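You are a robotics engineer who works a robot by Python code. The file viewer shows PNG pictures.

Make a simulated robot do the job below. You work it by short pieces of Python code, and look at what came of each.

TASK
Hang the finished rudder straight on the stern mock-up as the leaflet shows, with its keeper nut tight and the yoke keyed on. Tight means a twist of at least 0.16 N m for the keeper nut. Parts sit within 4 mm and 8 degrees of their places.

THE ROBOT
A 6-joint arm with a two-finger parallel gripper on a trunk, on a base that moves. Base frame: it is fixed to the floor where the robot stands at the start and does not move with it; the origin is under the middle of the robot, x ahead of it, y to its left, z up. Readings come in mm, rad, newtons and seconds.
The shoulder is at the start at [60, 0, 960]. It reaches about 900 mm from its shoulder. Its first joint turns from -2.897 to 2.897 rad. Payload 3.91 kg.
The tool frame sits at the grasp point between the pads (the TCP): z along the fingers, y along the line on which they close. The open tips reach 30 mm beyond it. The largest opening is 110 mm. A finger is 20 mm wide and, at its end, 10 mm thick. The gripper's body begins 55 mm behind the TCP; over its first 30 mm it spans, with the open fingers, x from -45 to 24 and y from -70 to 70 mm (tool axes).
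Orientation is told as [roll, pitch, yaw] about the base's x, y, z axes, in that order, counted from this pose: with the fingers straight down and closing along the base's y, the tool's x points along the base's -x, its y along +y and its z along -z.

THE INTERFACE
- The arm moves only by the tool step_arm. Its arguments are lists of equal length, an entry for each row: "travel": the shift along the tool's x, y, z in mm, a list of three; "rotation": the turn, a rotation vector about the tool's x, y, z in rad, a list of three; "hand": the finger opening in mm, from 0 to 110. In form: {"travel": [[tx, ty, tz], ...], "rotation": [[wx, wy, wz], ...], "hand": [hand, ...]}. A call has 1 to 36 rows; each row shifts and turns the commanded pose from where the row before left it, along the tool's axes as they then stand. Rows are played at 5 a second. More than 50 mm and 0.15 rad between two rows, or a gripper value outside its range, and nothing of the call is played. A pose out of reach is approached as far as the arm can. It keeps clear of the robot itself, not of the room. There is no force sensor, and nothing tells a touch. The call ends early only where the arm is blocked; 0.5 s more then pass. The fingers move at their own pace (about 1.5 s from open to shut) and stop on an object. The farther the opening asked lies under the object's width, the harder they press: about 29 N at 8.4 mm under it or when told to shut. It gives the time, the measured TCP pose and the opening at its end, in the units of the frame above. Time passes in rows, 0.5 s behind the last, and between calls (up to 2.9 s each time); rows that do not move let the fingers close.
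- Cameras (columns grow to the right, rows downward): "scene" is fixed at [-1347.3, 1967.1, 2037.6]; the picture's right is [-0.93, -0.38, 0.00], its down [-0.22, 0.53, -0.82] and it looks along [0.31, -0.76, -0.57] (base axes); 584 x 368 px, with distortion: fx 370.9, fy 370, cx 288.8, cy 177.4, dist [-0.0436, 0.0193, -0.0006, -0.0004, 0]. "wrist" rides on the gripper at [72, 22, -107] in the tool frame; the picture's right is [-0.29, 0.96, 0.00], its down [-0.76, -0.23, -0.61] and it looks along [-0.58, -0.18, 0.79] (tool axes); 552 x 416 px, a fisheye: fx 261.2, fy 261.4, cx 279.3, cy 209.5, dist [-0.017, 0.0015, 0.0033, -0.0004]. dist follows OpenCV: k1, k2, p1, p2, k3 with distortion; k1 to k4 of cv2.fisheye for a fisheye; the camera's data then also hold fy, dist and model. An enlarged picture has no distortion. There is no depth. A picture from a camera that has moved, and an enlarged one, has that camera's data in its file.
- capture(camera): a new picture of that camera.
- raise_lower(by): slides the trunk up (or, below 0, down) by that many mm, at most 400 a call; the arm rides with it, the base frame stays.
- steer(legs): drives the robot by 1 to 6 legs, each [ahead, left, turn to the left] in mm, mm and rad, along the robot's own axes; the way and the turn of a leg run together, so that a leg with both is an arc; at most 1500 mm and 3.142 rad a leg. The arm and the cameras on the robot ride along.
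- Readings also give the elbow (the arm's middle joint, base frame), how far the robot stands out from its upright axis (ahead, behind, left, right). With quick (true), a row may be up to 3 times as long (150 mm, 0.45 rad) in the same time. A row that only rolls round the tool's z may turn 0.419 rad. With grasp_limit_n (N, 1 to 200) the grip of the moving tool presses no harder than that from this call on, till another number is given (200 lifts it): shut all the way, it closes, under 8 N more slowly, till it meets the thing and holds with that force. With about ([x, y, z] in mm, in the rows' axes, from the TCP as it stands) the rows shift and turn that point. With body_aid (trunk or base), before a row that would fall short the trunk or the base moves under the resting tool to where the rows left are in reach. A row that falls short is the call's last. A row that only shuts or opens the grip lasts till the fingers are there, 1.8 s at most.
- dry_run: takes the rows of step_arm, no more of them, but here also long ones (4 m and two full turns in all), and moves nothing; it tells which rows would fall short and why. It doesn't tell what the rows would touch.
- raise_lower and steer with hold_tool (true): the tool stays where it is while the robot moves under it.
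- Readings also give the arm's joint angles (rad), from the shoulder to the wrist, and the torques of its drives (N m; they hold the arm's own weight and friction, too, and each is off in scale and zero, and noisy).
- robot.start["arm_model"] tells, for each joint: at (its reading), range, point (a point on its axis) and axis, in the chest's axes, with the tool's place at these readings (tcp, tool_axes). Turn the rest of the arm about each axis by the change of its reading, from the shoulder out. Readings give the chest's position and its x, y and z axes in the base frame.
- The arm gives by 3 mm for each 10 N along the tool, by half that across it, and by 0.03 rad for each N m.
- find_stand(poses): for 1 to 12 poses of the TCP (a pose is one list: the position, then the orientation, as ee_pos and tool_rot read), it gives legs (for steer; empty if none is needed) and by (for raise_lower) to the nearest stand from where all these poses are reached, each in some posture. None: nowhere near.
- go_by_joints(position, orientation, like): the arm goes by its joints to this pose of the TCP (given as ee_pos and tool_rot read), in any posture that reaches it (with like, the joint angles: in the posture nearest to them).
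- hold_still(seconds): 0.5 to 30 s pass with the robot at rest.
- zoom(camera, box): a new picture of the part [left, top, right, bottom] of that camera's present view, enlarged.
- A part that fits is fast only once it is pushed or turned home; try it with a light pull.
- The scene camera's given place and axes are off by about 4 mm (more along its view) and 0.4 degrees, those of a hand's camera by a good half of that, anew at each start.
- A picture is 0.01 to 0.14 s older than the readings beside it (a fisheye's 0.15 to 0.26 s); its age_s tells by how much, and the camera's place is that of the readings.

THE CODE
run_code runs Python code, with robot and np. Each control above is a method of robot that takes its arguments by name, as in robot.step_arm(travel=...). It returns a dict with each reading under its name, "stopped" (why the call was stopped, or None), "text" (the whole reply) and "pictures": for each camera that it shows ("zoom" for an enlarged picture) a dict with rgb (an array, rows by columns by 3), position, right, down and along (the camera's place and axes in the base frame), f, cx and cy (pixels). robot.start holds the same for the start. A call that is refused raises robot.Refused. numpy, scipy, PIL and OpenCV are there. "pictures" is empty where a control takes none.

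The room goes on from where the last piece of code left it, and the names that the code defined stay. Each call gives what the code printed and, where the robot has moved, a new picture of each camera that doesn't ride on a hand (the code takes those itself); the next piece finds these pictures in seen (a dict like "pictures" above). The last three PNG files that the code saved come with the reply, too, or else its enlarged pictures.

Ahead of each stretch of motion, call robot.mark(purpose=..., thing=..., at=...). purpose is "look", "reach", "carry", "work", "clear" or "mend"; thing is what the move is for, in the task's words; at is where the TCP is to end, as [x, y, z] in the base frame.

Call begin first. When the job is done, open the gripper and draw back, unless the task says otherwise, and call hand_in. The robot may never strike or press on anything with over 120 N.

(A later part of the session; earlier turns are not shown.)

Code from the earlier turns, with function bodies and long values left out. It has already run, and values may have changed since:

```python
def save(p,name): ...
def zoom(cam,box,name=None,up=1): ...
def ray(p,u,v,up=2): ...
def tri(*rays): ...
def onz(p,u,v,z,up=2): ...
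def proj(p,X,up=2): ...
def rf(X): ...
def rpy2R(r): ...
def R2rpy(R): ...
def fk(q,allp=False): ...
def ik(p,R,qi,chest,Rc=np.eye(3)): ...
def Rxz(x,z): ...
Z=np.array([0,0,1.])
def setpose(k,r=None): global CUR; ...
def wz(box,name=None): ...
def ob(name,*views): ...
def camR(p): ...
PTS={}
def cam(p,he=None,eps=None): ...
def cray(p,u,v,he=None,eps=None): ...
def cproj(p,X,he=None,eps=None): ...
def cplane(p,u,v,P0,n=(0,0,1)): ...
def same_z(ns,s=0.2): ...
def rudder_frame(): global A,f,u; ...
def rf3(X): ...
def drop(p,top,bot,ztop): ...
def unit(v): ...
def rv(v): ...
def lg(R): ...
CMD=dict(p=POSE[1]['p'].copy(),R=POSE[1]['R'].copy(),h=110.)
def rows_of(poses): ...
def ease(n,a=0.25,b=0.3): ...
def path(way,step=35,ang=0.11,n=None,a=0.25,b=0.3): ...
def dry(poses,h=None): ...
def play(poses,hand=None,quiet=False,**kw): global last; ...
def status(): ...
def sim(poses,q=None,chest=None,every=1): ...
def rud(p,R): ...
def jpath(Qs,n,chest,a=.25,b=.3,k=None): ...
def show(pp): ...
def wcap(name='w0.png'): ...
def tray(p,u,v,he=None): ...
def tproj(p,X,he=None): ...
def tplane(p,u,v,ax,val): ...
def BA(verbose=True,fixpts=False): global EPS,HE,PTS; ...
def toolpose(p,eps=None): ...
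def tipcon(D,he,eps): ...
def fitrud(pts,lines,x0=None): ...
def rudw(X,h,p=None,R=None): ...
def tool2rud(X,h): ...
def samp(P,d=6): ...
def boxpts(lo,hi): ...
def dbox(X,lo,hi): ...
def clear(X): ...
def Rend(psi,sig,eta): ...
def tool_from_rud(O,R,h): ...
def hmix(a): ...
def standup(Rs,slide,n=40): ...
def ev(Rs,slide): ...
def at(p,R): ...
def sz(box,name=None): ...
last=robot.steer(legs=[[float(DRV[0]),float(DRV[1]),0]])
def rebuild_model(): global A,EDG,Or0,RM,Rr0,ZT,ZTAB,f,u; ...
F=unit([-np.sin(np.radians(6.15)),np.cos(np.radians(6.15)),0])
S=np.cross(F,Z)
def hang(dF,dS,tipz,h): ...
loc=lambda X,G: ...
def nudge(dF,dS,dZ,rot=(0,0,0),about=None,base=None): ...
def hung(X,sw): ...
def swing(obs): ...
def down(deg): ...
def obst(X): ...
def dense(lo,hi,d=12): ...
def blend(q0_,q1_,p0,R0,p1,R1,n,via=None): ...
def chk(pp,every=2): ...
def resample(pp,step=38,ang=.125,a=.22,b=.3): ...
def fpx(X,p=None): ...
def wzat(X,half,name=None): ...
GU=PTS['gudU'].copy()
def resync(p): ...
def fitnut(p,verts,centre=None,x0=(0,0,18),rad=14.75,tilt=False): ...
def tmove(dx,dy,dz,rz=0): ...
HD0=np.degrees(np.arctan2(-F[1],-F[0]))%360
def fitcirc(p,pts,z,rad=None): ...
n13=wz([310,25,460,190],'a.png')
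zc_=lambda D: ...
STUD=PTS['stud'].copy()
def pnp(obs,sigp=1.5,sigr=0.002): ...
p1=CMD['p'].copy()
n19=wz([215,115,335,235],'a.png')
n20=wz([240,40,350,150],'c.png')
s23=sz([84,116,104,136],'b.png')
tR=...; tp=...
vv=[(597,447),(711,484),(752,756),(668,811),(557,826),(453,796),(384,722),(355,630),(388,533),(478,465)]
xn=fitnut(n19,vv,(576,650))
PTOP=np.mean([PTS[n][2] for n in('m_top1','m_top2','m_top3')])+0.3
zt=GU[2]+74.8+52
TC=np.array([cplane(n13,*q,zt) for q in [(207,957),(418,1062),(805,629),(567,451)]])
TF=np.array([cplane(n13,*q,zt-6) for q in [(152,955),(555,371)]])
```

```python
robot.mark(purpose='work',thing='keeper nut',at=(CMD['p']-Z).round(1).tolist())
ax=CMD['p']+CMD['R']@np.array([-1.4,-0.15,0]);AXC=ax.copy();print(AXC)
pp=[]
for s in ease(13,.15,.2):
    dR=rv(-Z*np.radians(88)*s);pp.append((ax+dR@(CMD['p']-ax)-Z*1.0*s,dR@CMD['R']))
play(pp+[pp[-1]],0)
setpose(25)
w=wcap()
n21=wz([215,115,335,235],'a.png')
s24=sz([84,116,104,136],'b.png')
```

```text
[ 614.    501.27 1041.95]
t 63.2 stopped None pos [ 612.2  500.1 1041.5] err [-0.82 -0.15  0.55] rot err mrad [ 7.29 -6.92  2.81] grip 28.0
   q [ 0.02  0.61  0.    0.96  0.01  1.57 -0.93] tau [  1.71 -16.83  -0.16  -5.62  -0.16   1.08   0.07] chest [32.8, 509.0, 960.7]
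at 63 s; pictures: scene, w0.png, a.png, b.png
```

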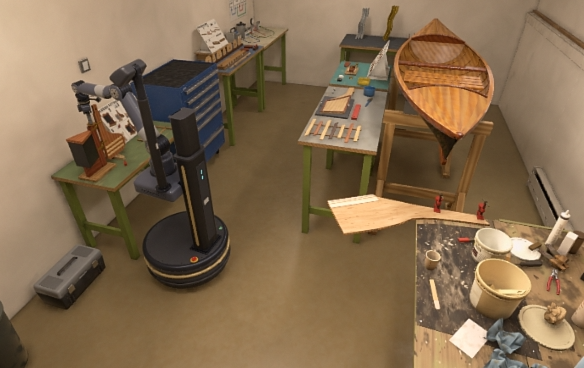

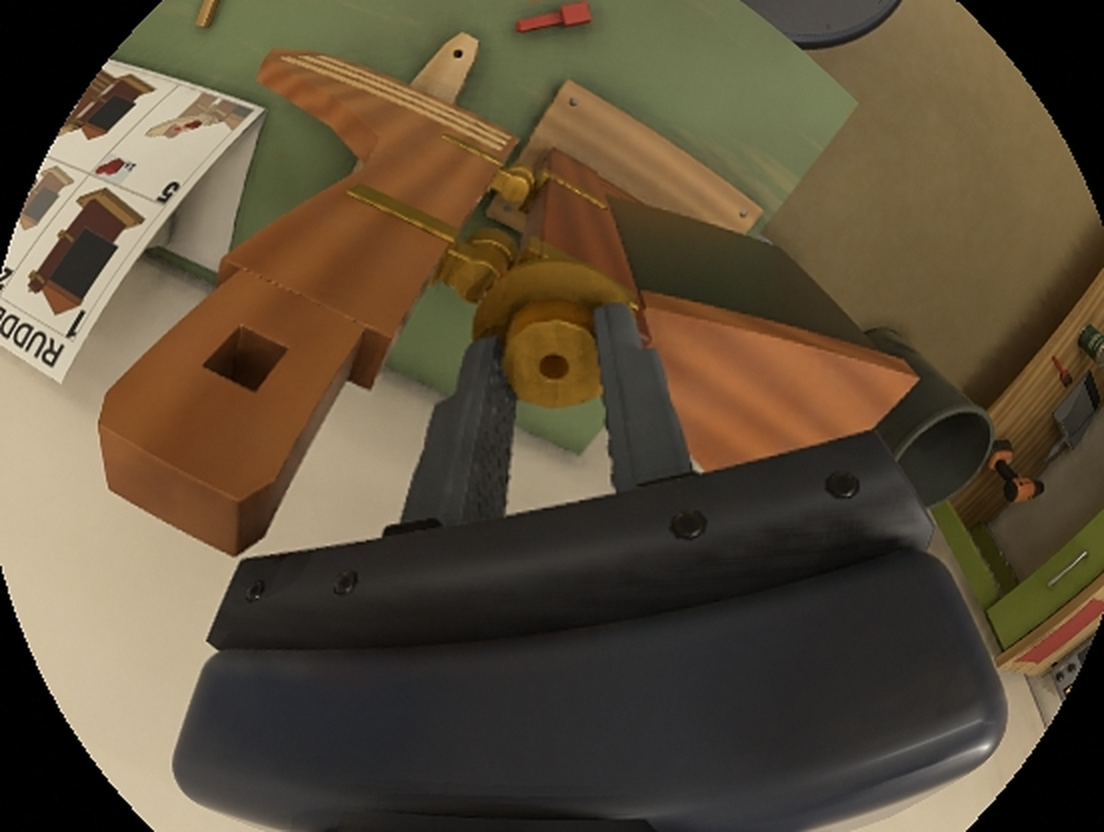

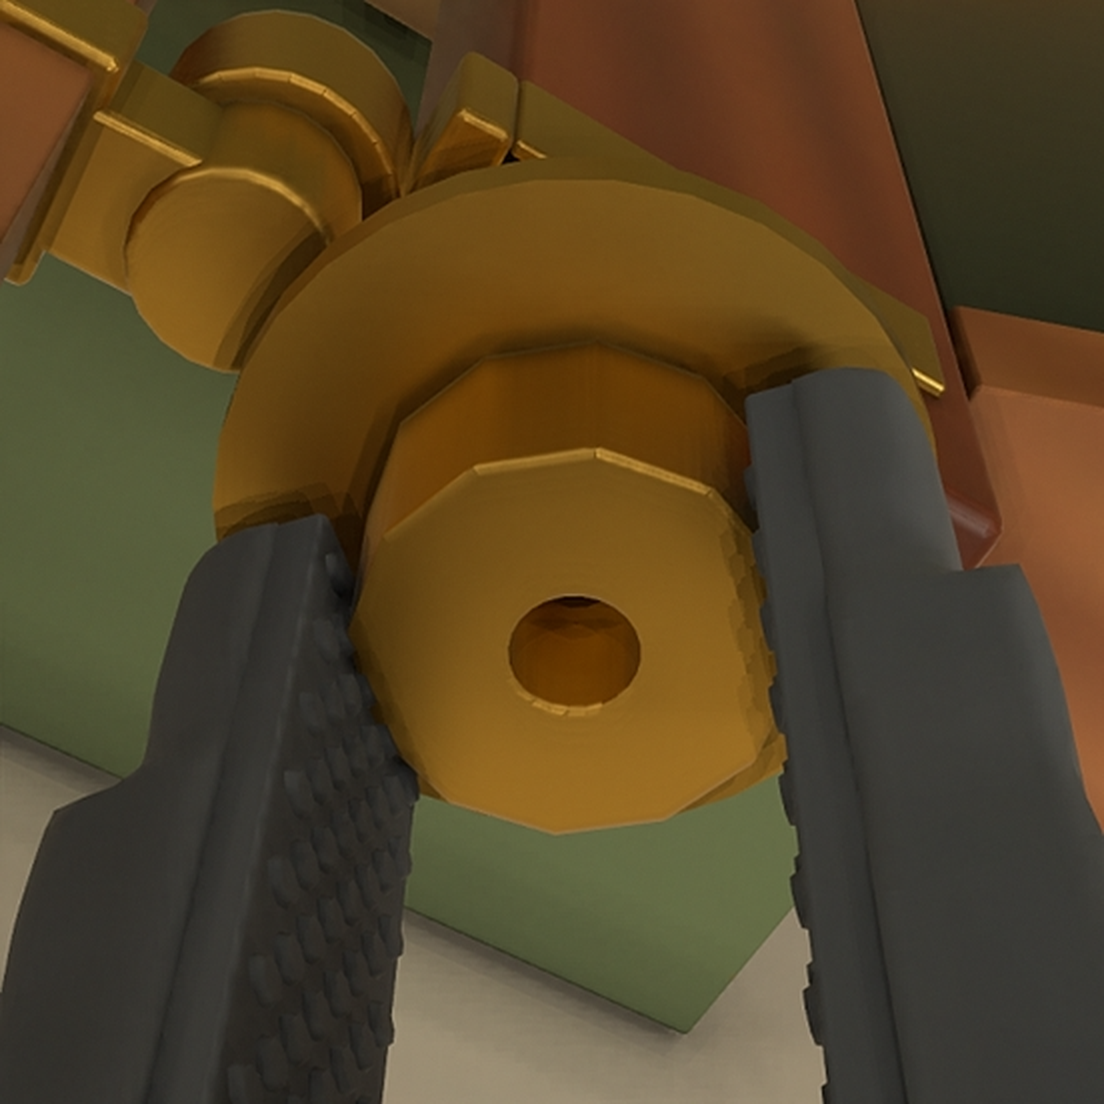

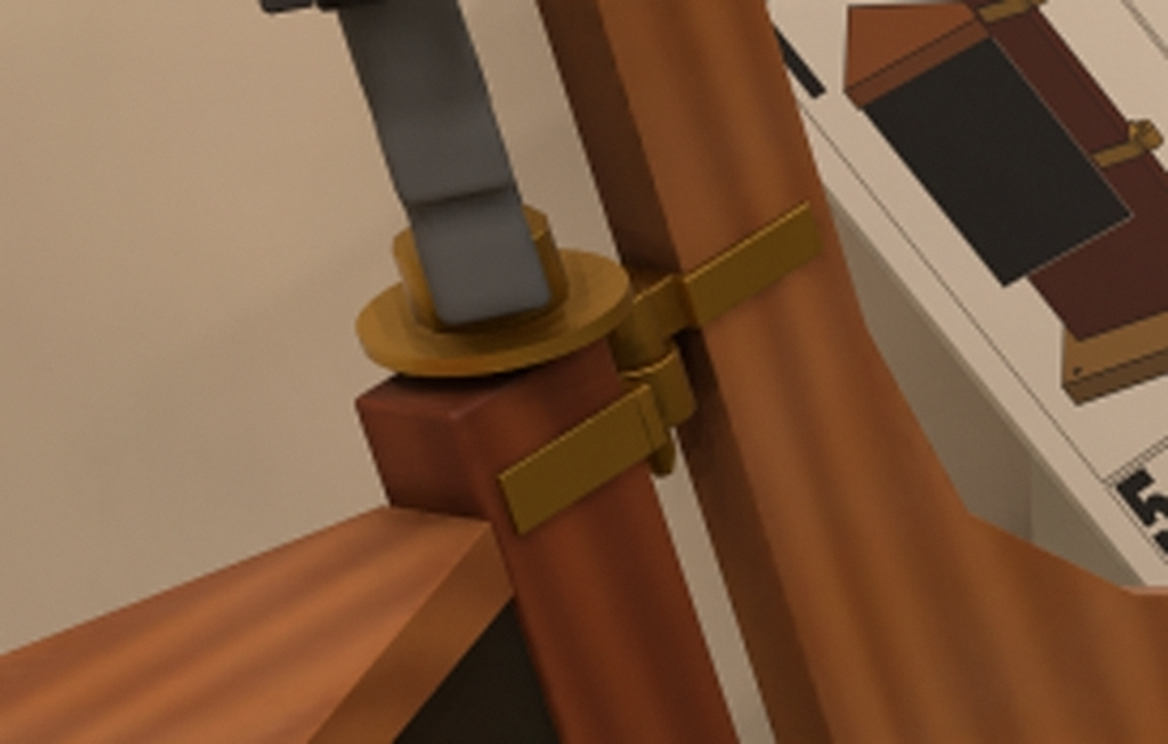

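```python
def flange_shift(a,b):
    # shift of the flange's left rim along the vertical, in mm, between two scene enlargements of the same box
    A_=a['rgb'].astype(np.float32);B_=b['rgb'].astype(np.float32)
    def edge(I):
        o=[]
        for c in range(186,196):
            col=I[170:215,c,2]-0.0*I[170:215,c,0];g=np.convolve(col,[1,0,-1],'same');g[:2]=0;g[-2:]=0;i=np.argmax(g);wv=np.maximum(g[i-2:i+3],0);o.append((wv*np.arange(i-2,i+3)).sum()/wv.sum())
        return np.array(o)
    return edge(B_)-edge(A_)
print(flange_shift(s23,s24))
pA=np.r_[AXC[:2]+[0.2,-0.1],CMD['p'][2]-1.8]
play([(CMD['p'],CMD['R'])],36,quiet=True)
RA=down(HD0+45);RB=down(HD0-45)
play(path([(pA,RA)],ang=.148,a=.05,b=.15)+[(pA,RA)],36)
setpose(26)
n22=wz([215,115,335,235],'a.png')
s25=sz([84,116,104,136],'b.png')
print(flange_shift(s23,s25))
```

```text
[0.54 0.2  0.36 0.8  0.93 0.46 0.29 0.36 0.72 0.79]
t 66.6 stopped None pos [ 613.3  500.8 1037.4] err [-0.9  -0.37 -1.75] rot err mrad [1.57 5.15 4.47] grip 35.5
   q [ 0.01  0.62  0.    0.96  0.    1.57 -2.48] tau [  1.28 -17.39   0.08  -7.84   0.04   0.09  -0.02] chest [32.4, 509.0, 960.7]
[0.27 0.24 0.33 0.75 0.89 0.44 0.25 0.32 0.7  0.76]
at 67 s; pictures: scene, a.png, b.png
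```

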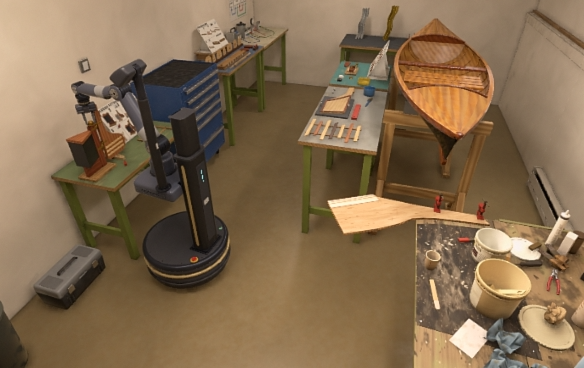

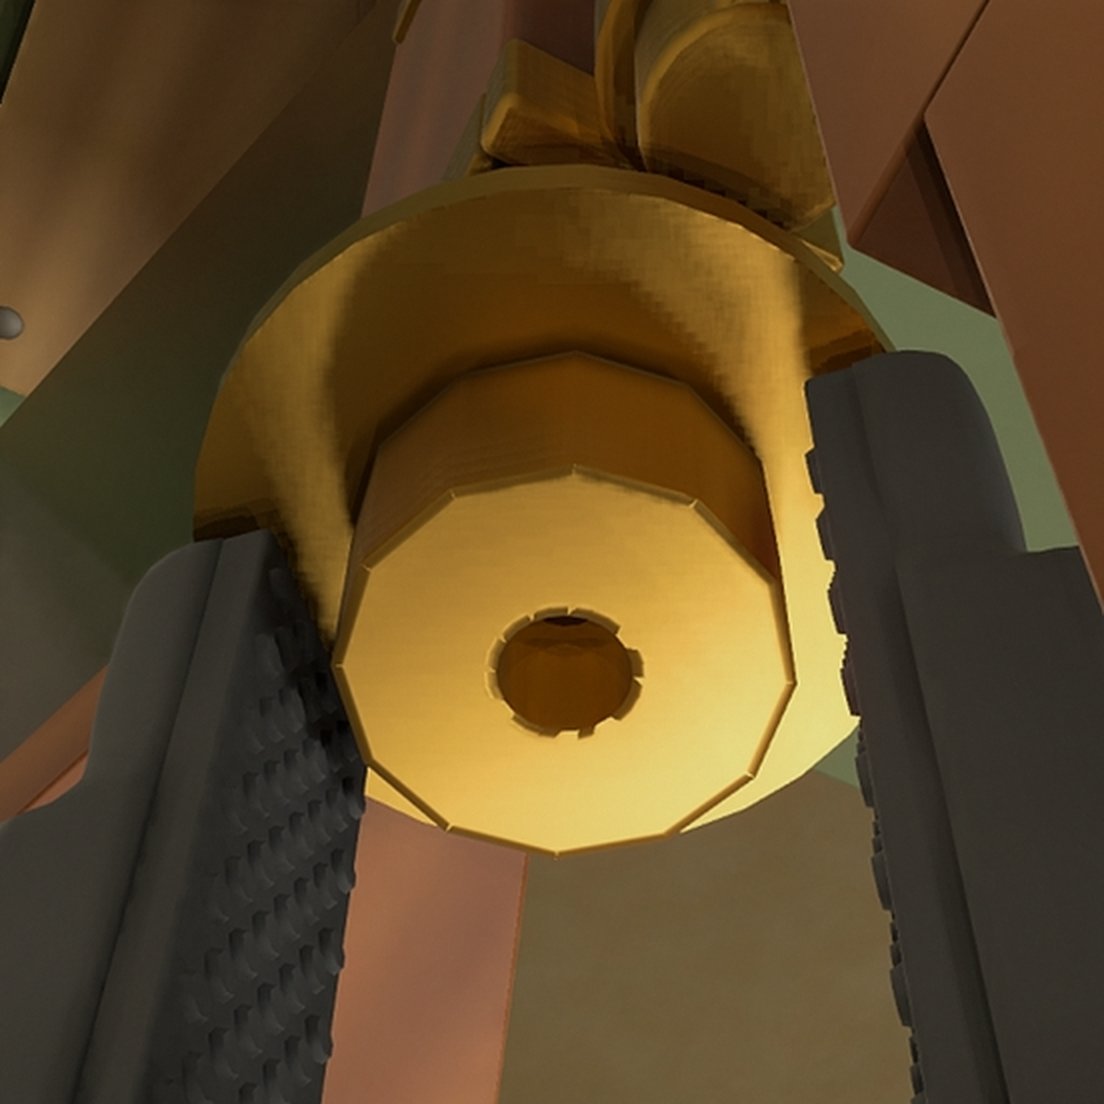

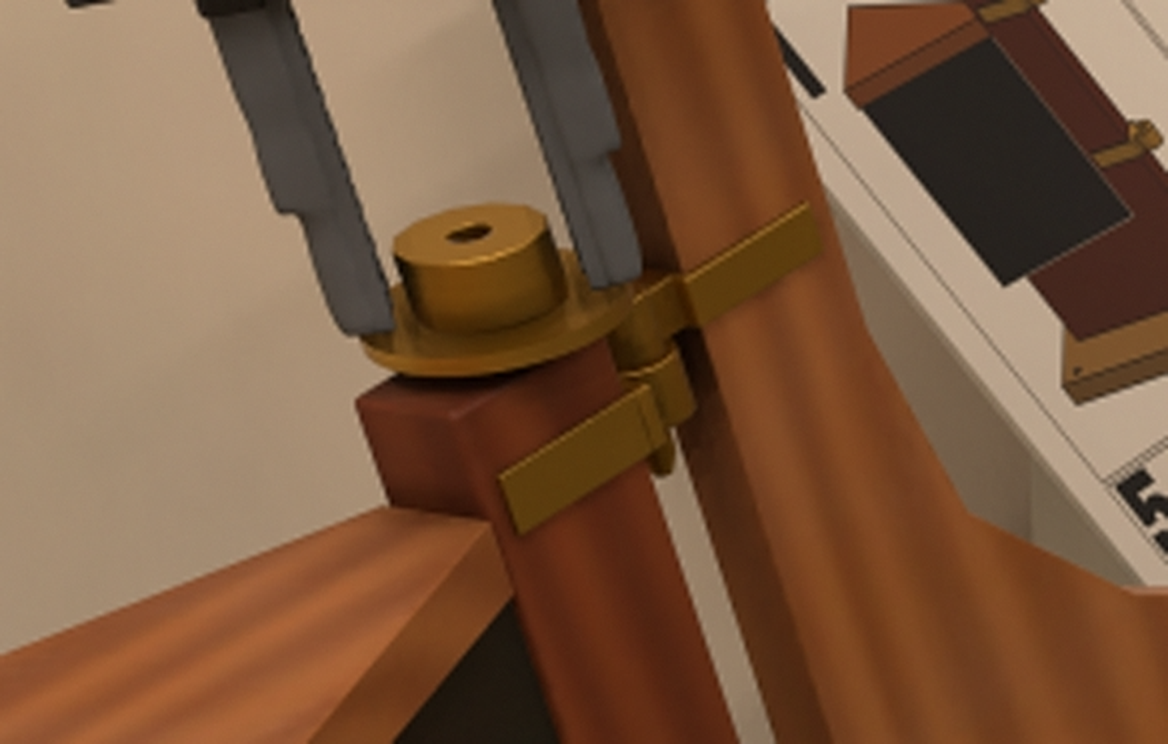

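```python
xn=fitnut(n22,[(573,468),(697,502),(781,586),(795,685),(755,779),(668,838),(556,857),(446,830),(369,758),(335,667),(363,567),(451,493)],(566,674))
p1=CMD['p']+CMD['R']@np.array([xn[0]*0.8,xn[1]*0.8,0]);print(p1)
play([(p1,CMD['R'])],36,quiet=True)
ROLL=[.28,.40,.40,.33,.1608];print(sum(ROLL))
def rollrows(angles,hand,dz=0,**kw):
    global last
    n=len(angles);H=[float(hand)]*n if np.isscalar(hand) else [float(h) for h in hand]
    T=[[0,0,0]]*n if not dz else [[0,0,0]]*(n-1)+[[0,0,dz]]
    last=robot.step_arm(travel=T,rotation=[[0,0,float(a)] for a in angles],hand=H,**kw)
    CMD.update(p=CMD['p']+CMD['R'][:,2]*dz,R=CMD['R']@rv([0,0,sum(angles)]),h=H[-1])
    if last['stopped']: print('STOPPED',last['text'])
    return last
NS=1
def stroke(force=9,dz=0.3):
    global NS
    rollrows([0],22,grasp_limit_n=force);g=last['grip_width']
    rollrows(ROLL[:4]+[.11,.0508],22,dz=dz);NS+=1
    print('stroke',NS,'t',last['t'],'grip',g,last['grip_width'],'tau',last['joint torques'],'j7',last['joint angles'][6],'err',np.array(last['ee_pos'])-CMD['p'])
def back():
    rollrows([0]+[-a for a in ROLL],36)
stroke()
n23=wz([215,115,335,235],'a.png')
back();stroke()
n24=wz([215,115,335,235],'c.png')
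s26=sz([84,116,104,136],'b.png')
print(flange_shift(s23,s26))
```

```text
nut top centre [ 0.07 -0.38 16.31] vertex angle 19.644441645735576 [] rms 0.13470550262814424
[ 614.43  501.37 1039.15]
1.5708000000000002
stroke 2 t 69.6 grip 27.4 27.3 tau [1.11, -16.82, -0.14, -6.44, -0.12, 0.9, -0.01] j7 -0.913 err [-0.73 -0.07 -1.25]
stroke 3 t 74.1 grip 27.7 27.7 tau [1.35, -17.85, 0.14, -7.37, -0.12, 0.69, 0.06] j7 -0.906 err [ 0.27  0.83 -2.35]
[1.12 1.11 1.78 1.98 1.55 1.27 1.76 1.68 1.55 1.42]
at 74 s; pictures: scene, a.png, c.png, b.png
```

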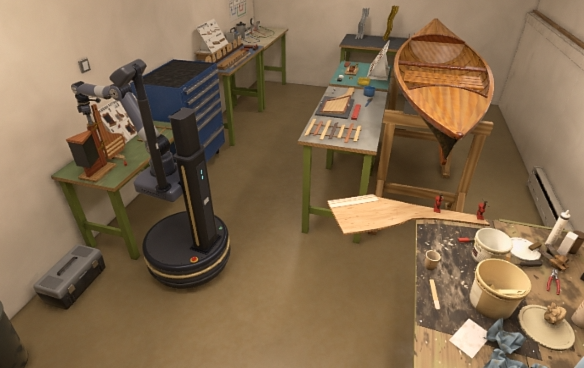

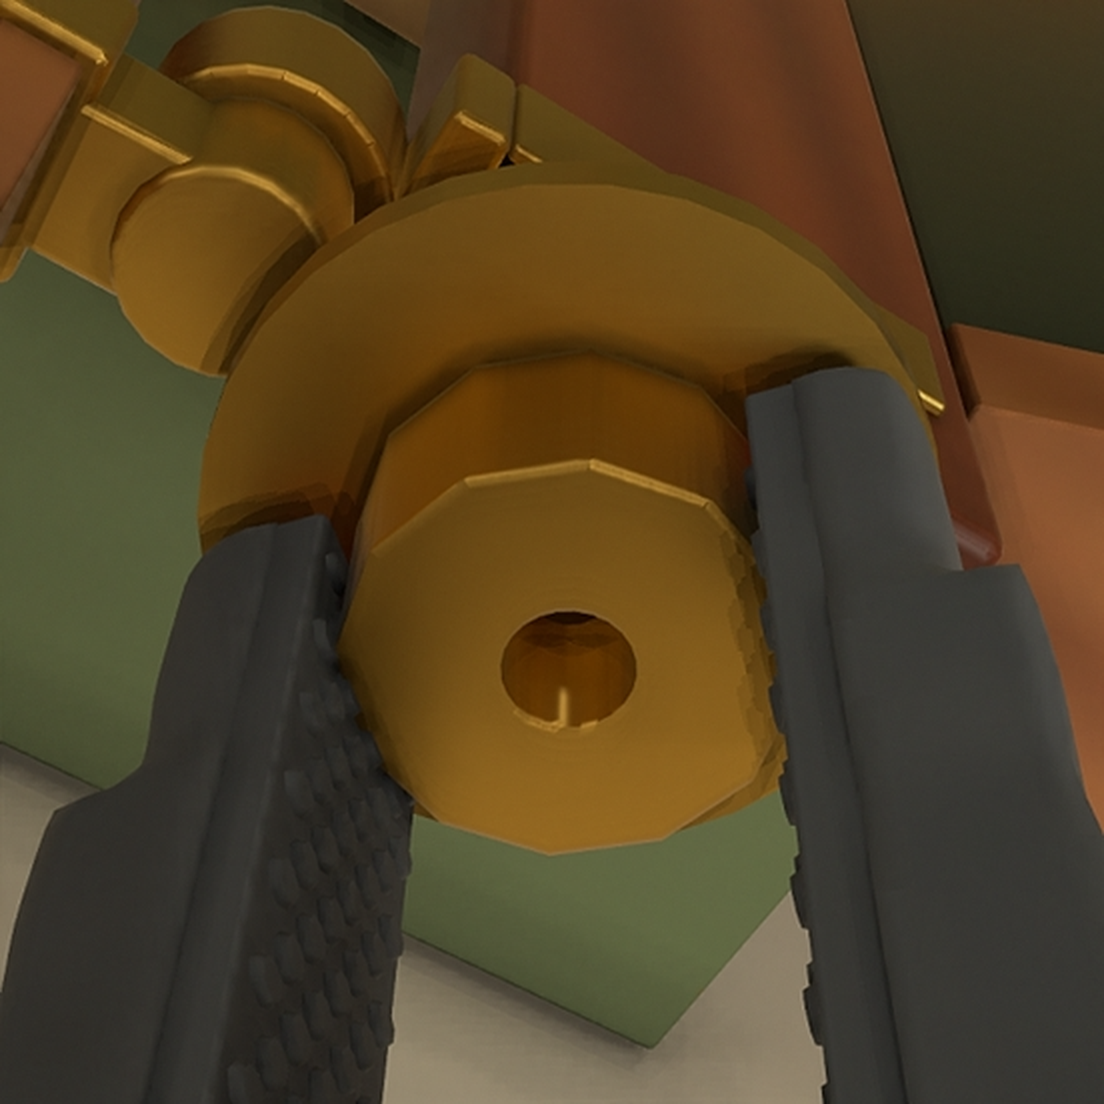

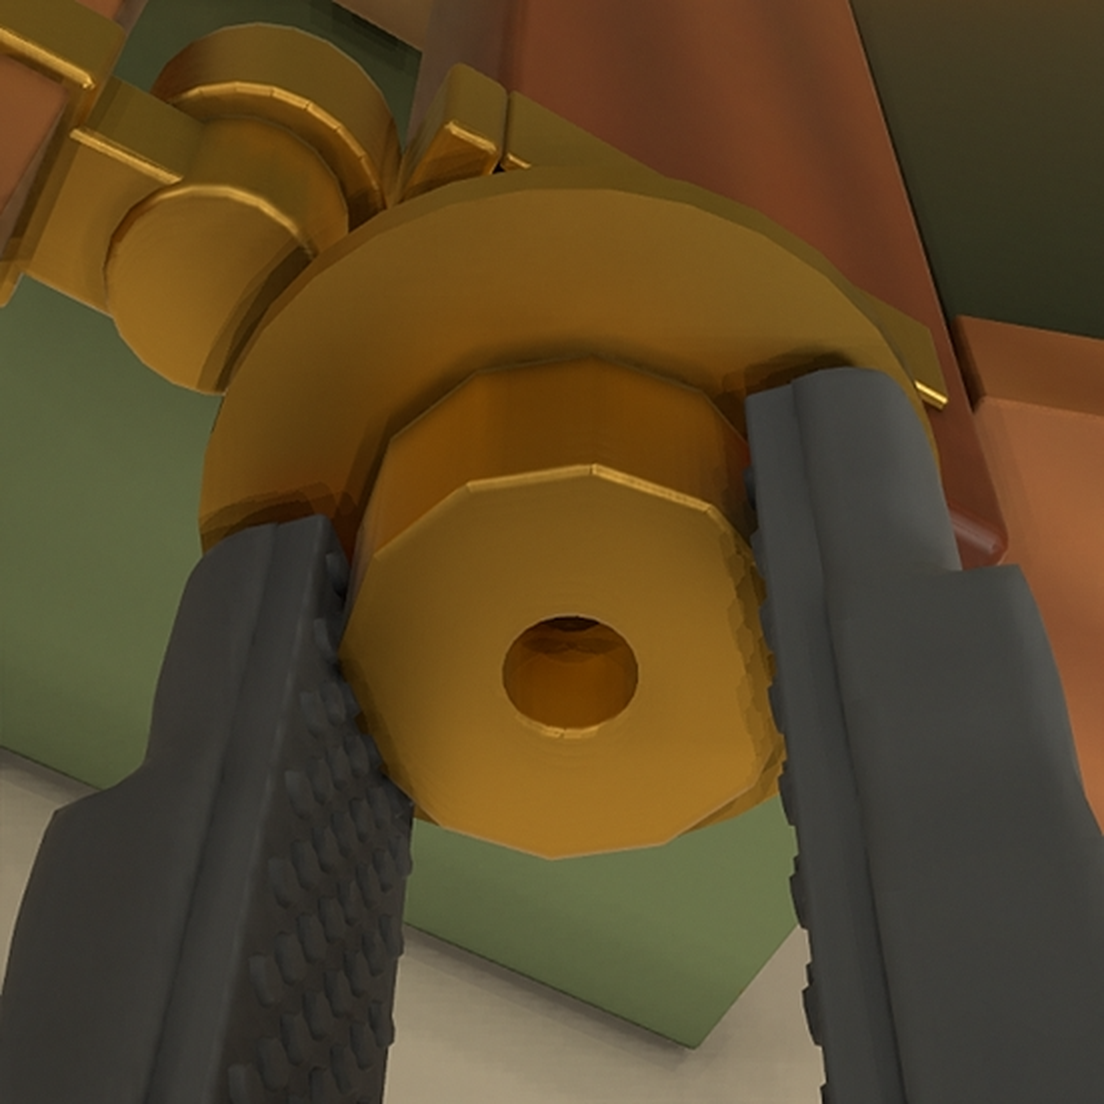

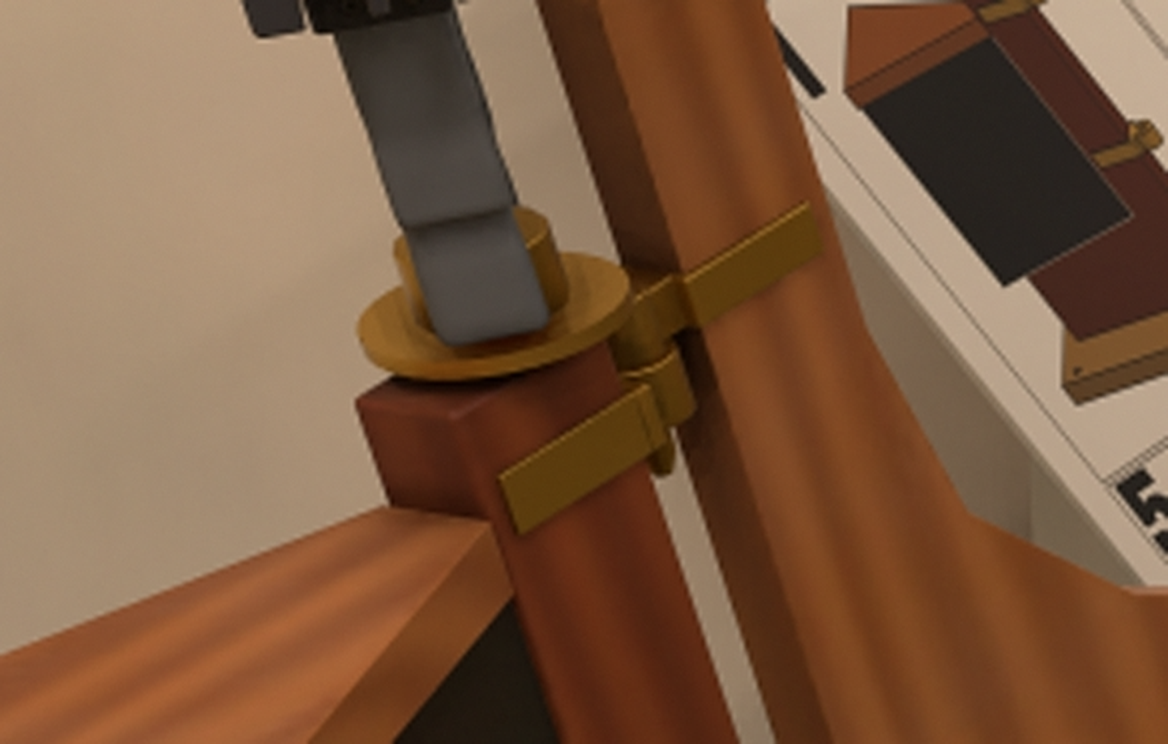

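```python
def cycle(force=9,dz=0.31):
    global NS
    a=[0]+[-x for x in ROLL]+[0]+ROLL[:4]+[.12,.0408]
    H=[36]*6+[22]*7
    rollrows(a,H,dz=dz,grasp_limit_n=force);NS+=1
    s=sz([84,116,104,136]);fs=flange_shift(s23,s).mean()
    print('stroke',NS,'t',last['t'],'grip',last['grip_width'],'tau',last['joint torques'],'j7',last['joint angles'][6],'err',(np.array(last['ee_pos'])-CMD['p']).round(1),'flange px',round(float(fs),2))
    return s
robot.mark(purpose='work',thing='keeper nut',at=(CMD['p']-Z*5).round(1).tolist())
for i in range(4):
    s=cycle()
    if last['stopped'] or abs(last['joint torques'][6])>0.16: break
n25=wz([215,115,335,235],'c.png');s27=sz([84,116,104,136],'b.png')
```

```text
stroke 4 t 78.2 grip 27.7 tau [0.91, -17.86, 0.02, -7.87, 0.06, 0.04, 0.03] j7 -0.911 err [ 0.4  0.9 -1.6] flange px 2.02
stroke 5 t 82.4 grip 27.7 tau [0.38, -17.36, -0.01, -5.91, 0.27, 0.7, 0.05] j7 -0.909 err [ 0.1  0.5 -1.7] flange px 2.48
stroke 6 t 86.6 grip 27.7 tau [1.6, -17.9, -0.13, -7.28, -0.14, 0.69, 0.04] j7 -0.909 err [ 0.3  0.8 -1.9] flange px 3.53
stroke 7 t 91.1 grip 27.7 tau [1.65, -17.14, -0.22, -6.02, -0.08, 0.68, -0.02] j7 -0.908 err [ 0.6  1.1 -1.4] flange px 4.69
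at 91 s; pictures: scene, c.png, b.png
```

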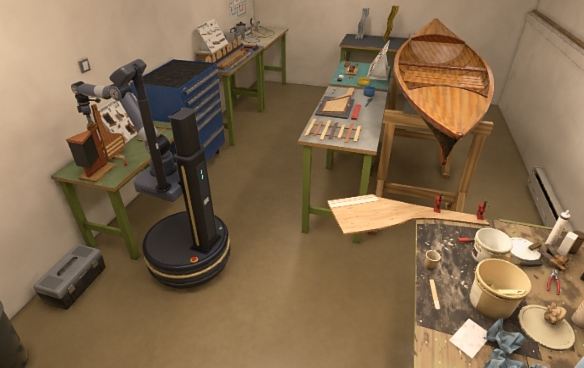

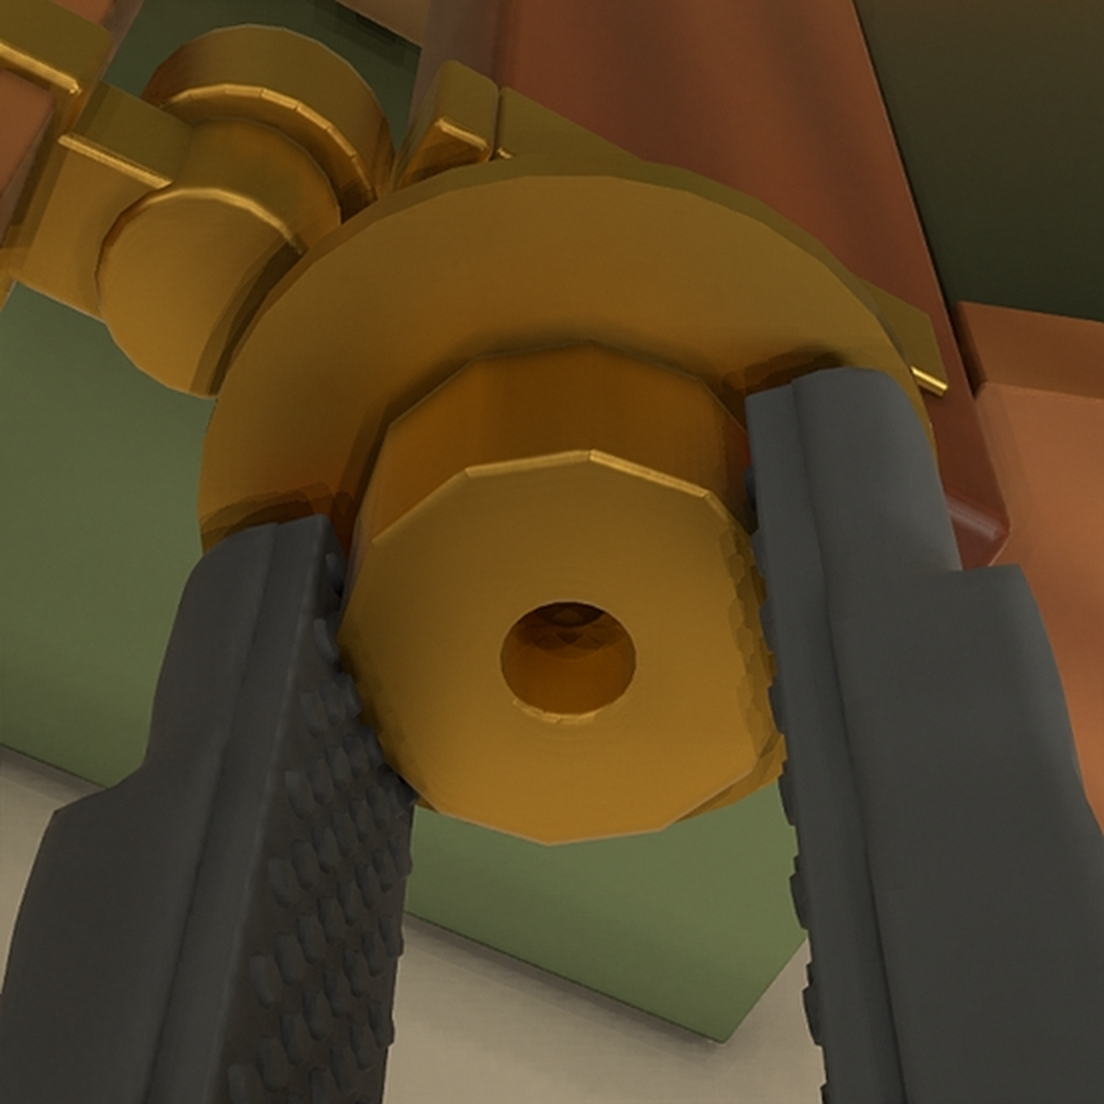

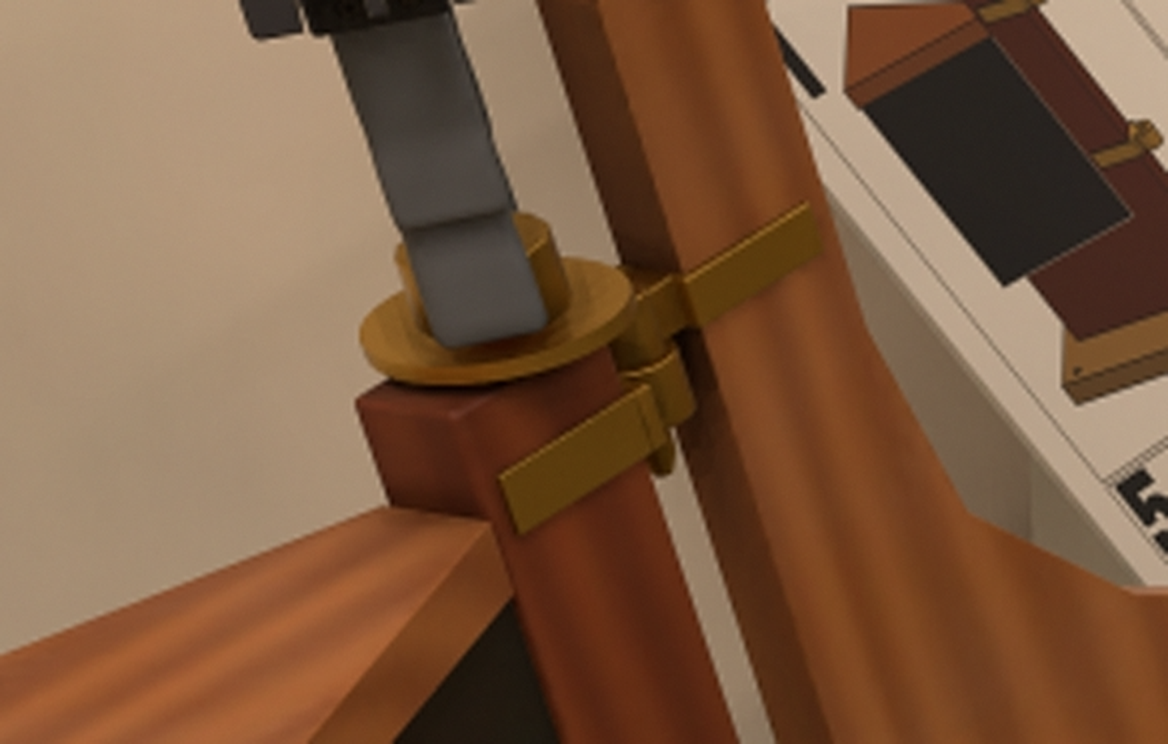

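```python
def flange_shift(a,b):
    def edge(I):
        I=I['rgb'].astype(np.float32);o=[]
        for c in range(222,246,2):
            col=I[180:203,c,1];g=np.convolve(col,[-1,0,1],'same');g[:2]=0;g[-2:]=0;i=np.argmax(g);wv=np.maximum(g[i-2:i+3],0);o.append((wv*np.arange(i-2,i+3)).sum()/wv.sum())
        return np.array(o)
    return edge(b)-edge(a)
print(flange_shift(s23,s26).round(1),flange_shift(s23,s27).round(1))
for i in range(5):
    s=cycle()
    if last['stopped'] or abs(last['joint torques'][6])>0.15: break
n26=wz([215,115,335,235],'c.png');s28=sz([84,116,104,136],'b.png')
```

```text
[2.1 2.3 2.3 2.1 2.3 1.9 1.9 2.1 2.  2.  2.1 2.2] [4.4 4.5 4.6 4.4 4.7 4.7 4.9 5.5 5.  5.1 5.3 4.7]
stroke 8 t 95.3 grip 27.7 tau [1.28, -17.74, 0.07, -6.88, -0.14, 0.75, 0.05] j7 -0.906 err [ 0.6 -0.2 -2.2] flange px 5.35
stroke 9 t 99.4 grip 27.7 tau [1.4, -18.24, 0.12, -7.02, -0.13, 0.79, 0.02] j7 -0.913 err [ 0.7  0.  -2.1] flange px 6.15
stroke 10 t 103.7 grip 27.7 tau [1.96, -18.74, -0.21, -6.31, -0.21, 1.25, 0.05] j7 -0.909 err [ 0.4 -0.3 -1.9] flange px 6.86
stroke 11 t 107.9 grip 27.7 tau [0.07, -18.11, 0.04, -6.33, 0.3, 1.0, 0.08] j7 -0.908 err [ 0.6 -0.1 -1.4] flange px 7.32
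stroke 12 t 112.0 grip 27.7 tau [0.77, -17.5, -0.07, -7.9, 0.06, 0.07, 0.01] j7 -0.911 err [ 0.2  0.6 -1.6] flange px 7.96
at 112 s; pictures: scene, c.png, b.png
```

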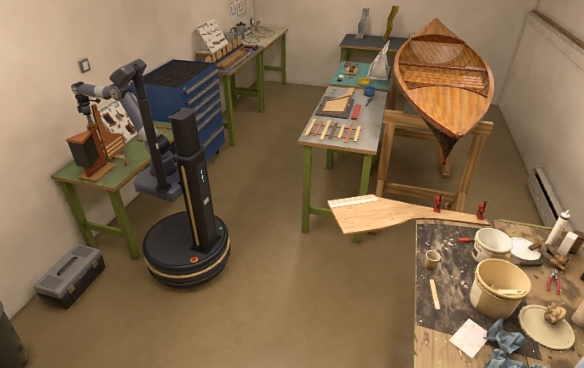

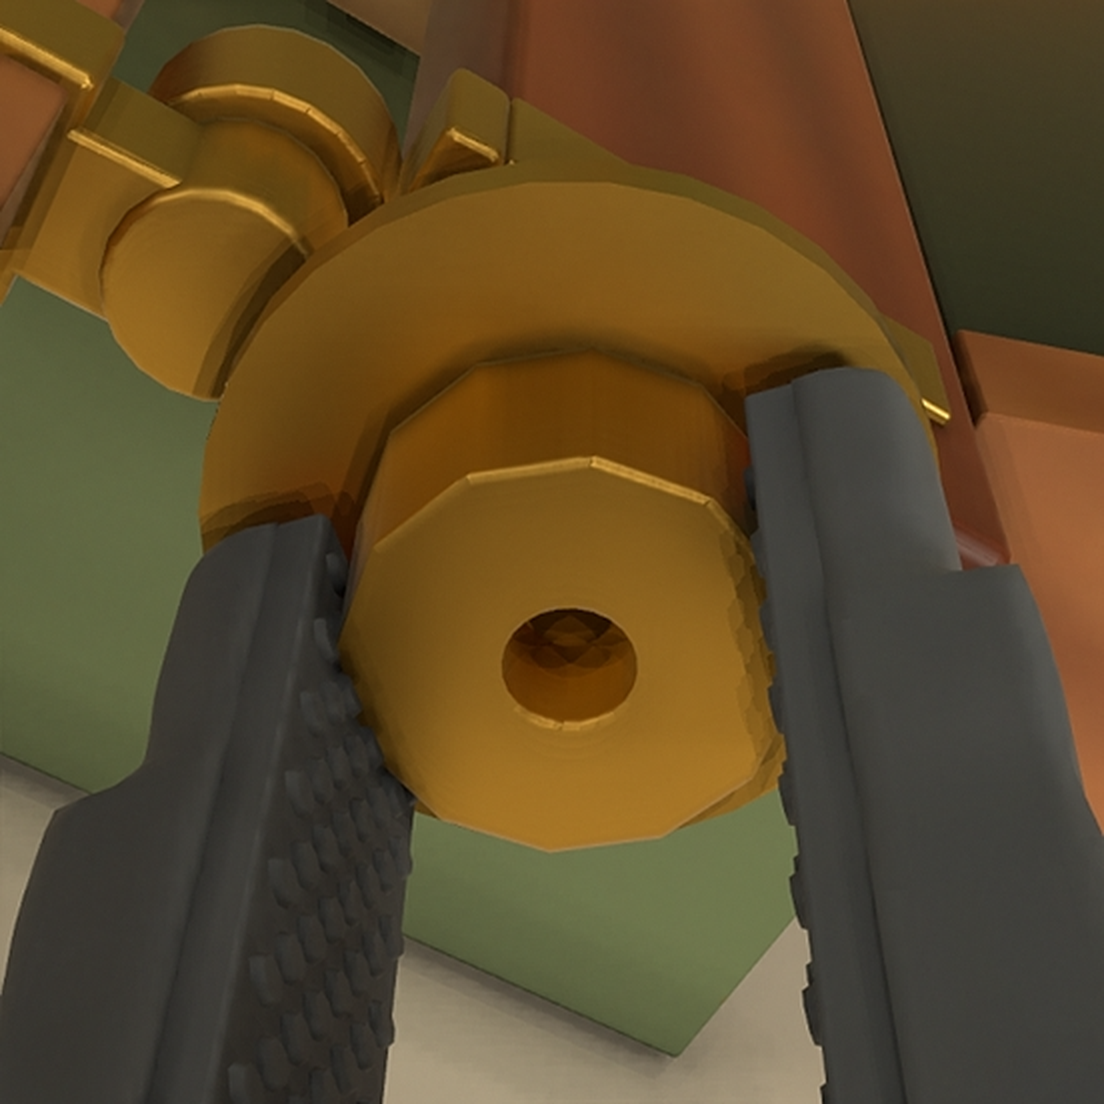

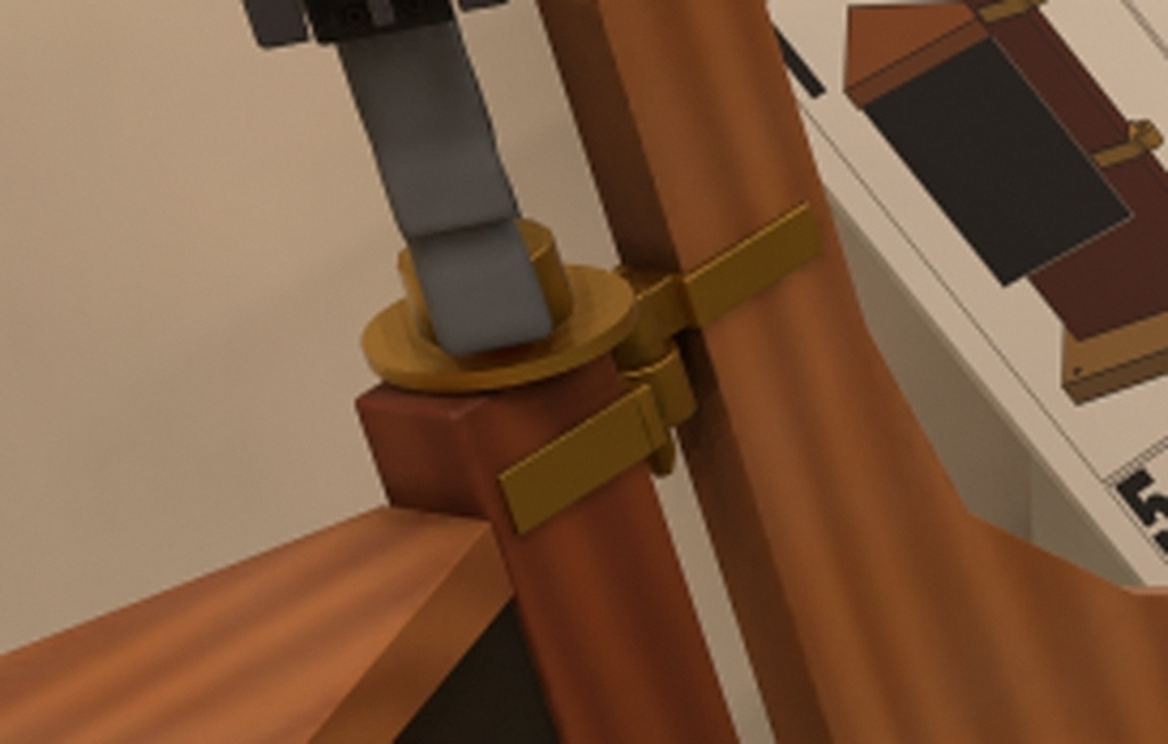

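```python
prev=flange_shift(s23,s28).mean()
for i in range(8):
    s=cycle();cur=flange_shift(s23,s).mean()
    if last['stopped'] or abs(last['joint torques'][6])>0.13 or cur-prev<0.3: break
    prev=cur
n27=wz([215,115,335,235],'c.png');s29=sz([84,116,104,136],'b.png')
```

```text
stroke 13 t 116.2 grip 27.7 tau [0.61, -16.89, -0.02, -5.51, 0.35, 0.76, 0.1] j7 -0.908 err [-0.   0.4 -1.2] flange px 8.69
stroke 14 t 120.3 grip 27.7 tau [1.42, -19.69, -0.06, -7.91, -0.07, 0.7, 0.01] j7 -0.911 err [-0.1 -0.9 -0.8] flange px 9.23
stroke 15 t 124.6 grip 27.7 tau [0.59, -17.79, -0.16, -7.8, 0.07, -0.04, 0.02] j7 -0.913 err [-0.3 -1.1 -0.6] flange px 7.89
at 125 s; pictures: scene, c.png, b.png
```

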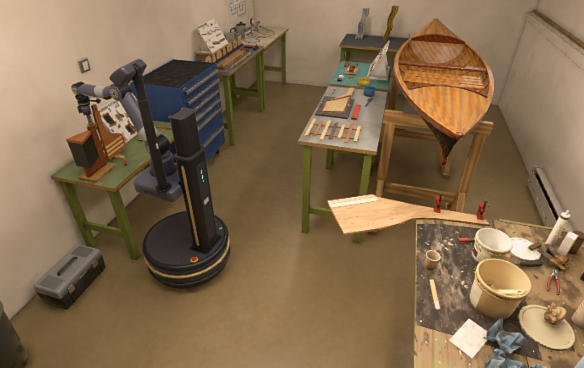

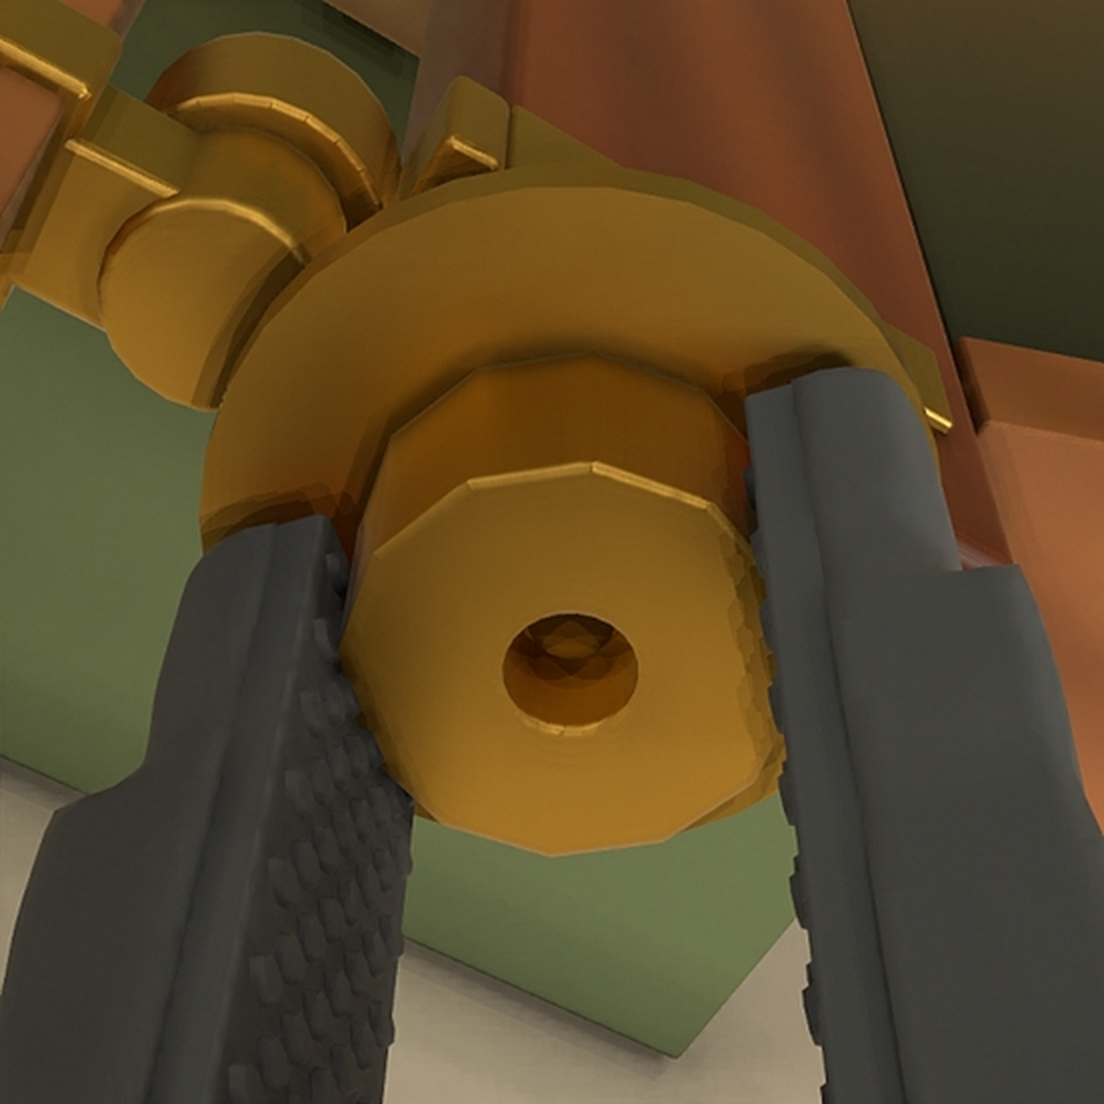

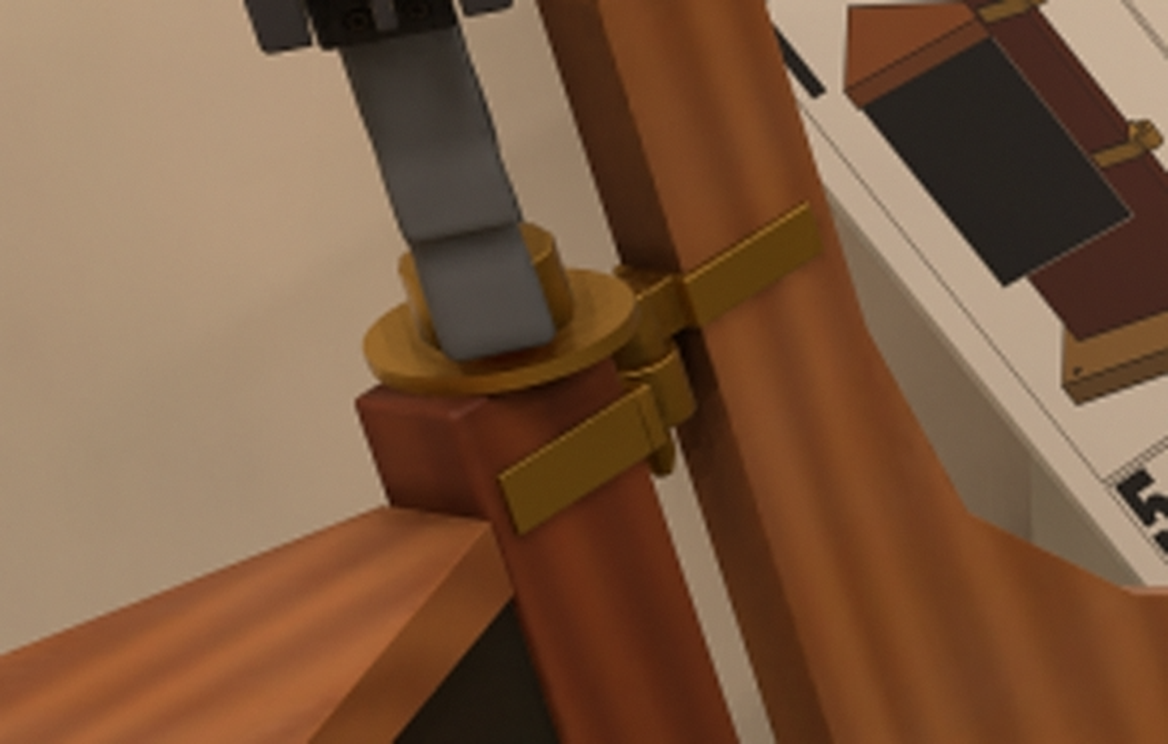

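```python
def flange_shift(a,b):
    def edge(I):
        I=I['rgb'].astype(np.float32);o=[]
        for c in range(187,195):
            col=I[138:168,c,2];g=np.convolve(col,[-1,0,1],'same');g[:2]=0;g[-2:]=0;i=np.argmax(g);wv=np.maximum(g[i-2:i+3],0);o.append((wv*np.arange(i-2,i+3)).sum()/wv.sum())
        return np.array(o)
    return edge(b)-edge(a)
print([round(float(flange_shift(s24,s).mean()),2) for s in (s26,s27,s28,s29)])
prev=flange_shift(s24,s29).mean();s23=s24
for i in range(5):
    s=cycle();cur=flange_shift(s23,s).mean()
    if last['stopped'] or abs(last['joint torques'][6])>0.13 or cur-prev<0.3: break
    prev=cur
n28=wz([215,115,335,235],'c.png');s30=sz([84,116,104,136],'b.png')
```

```text
[1.7, 5.17, 9.39, 12.07]
stroke 16 t 128.9 grip 28.8 tau [1.08, -16.71, -0.03, -6.41, 0.1, 0.66, 0.15] j7 -0.913 err [-0.2 -1.1 -0. ] flange px 12.72
at 129 s; pictures: scene, c.png, b.png
```

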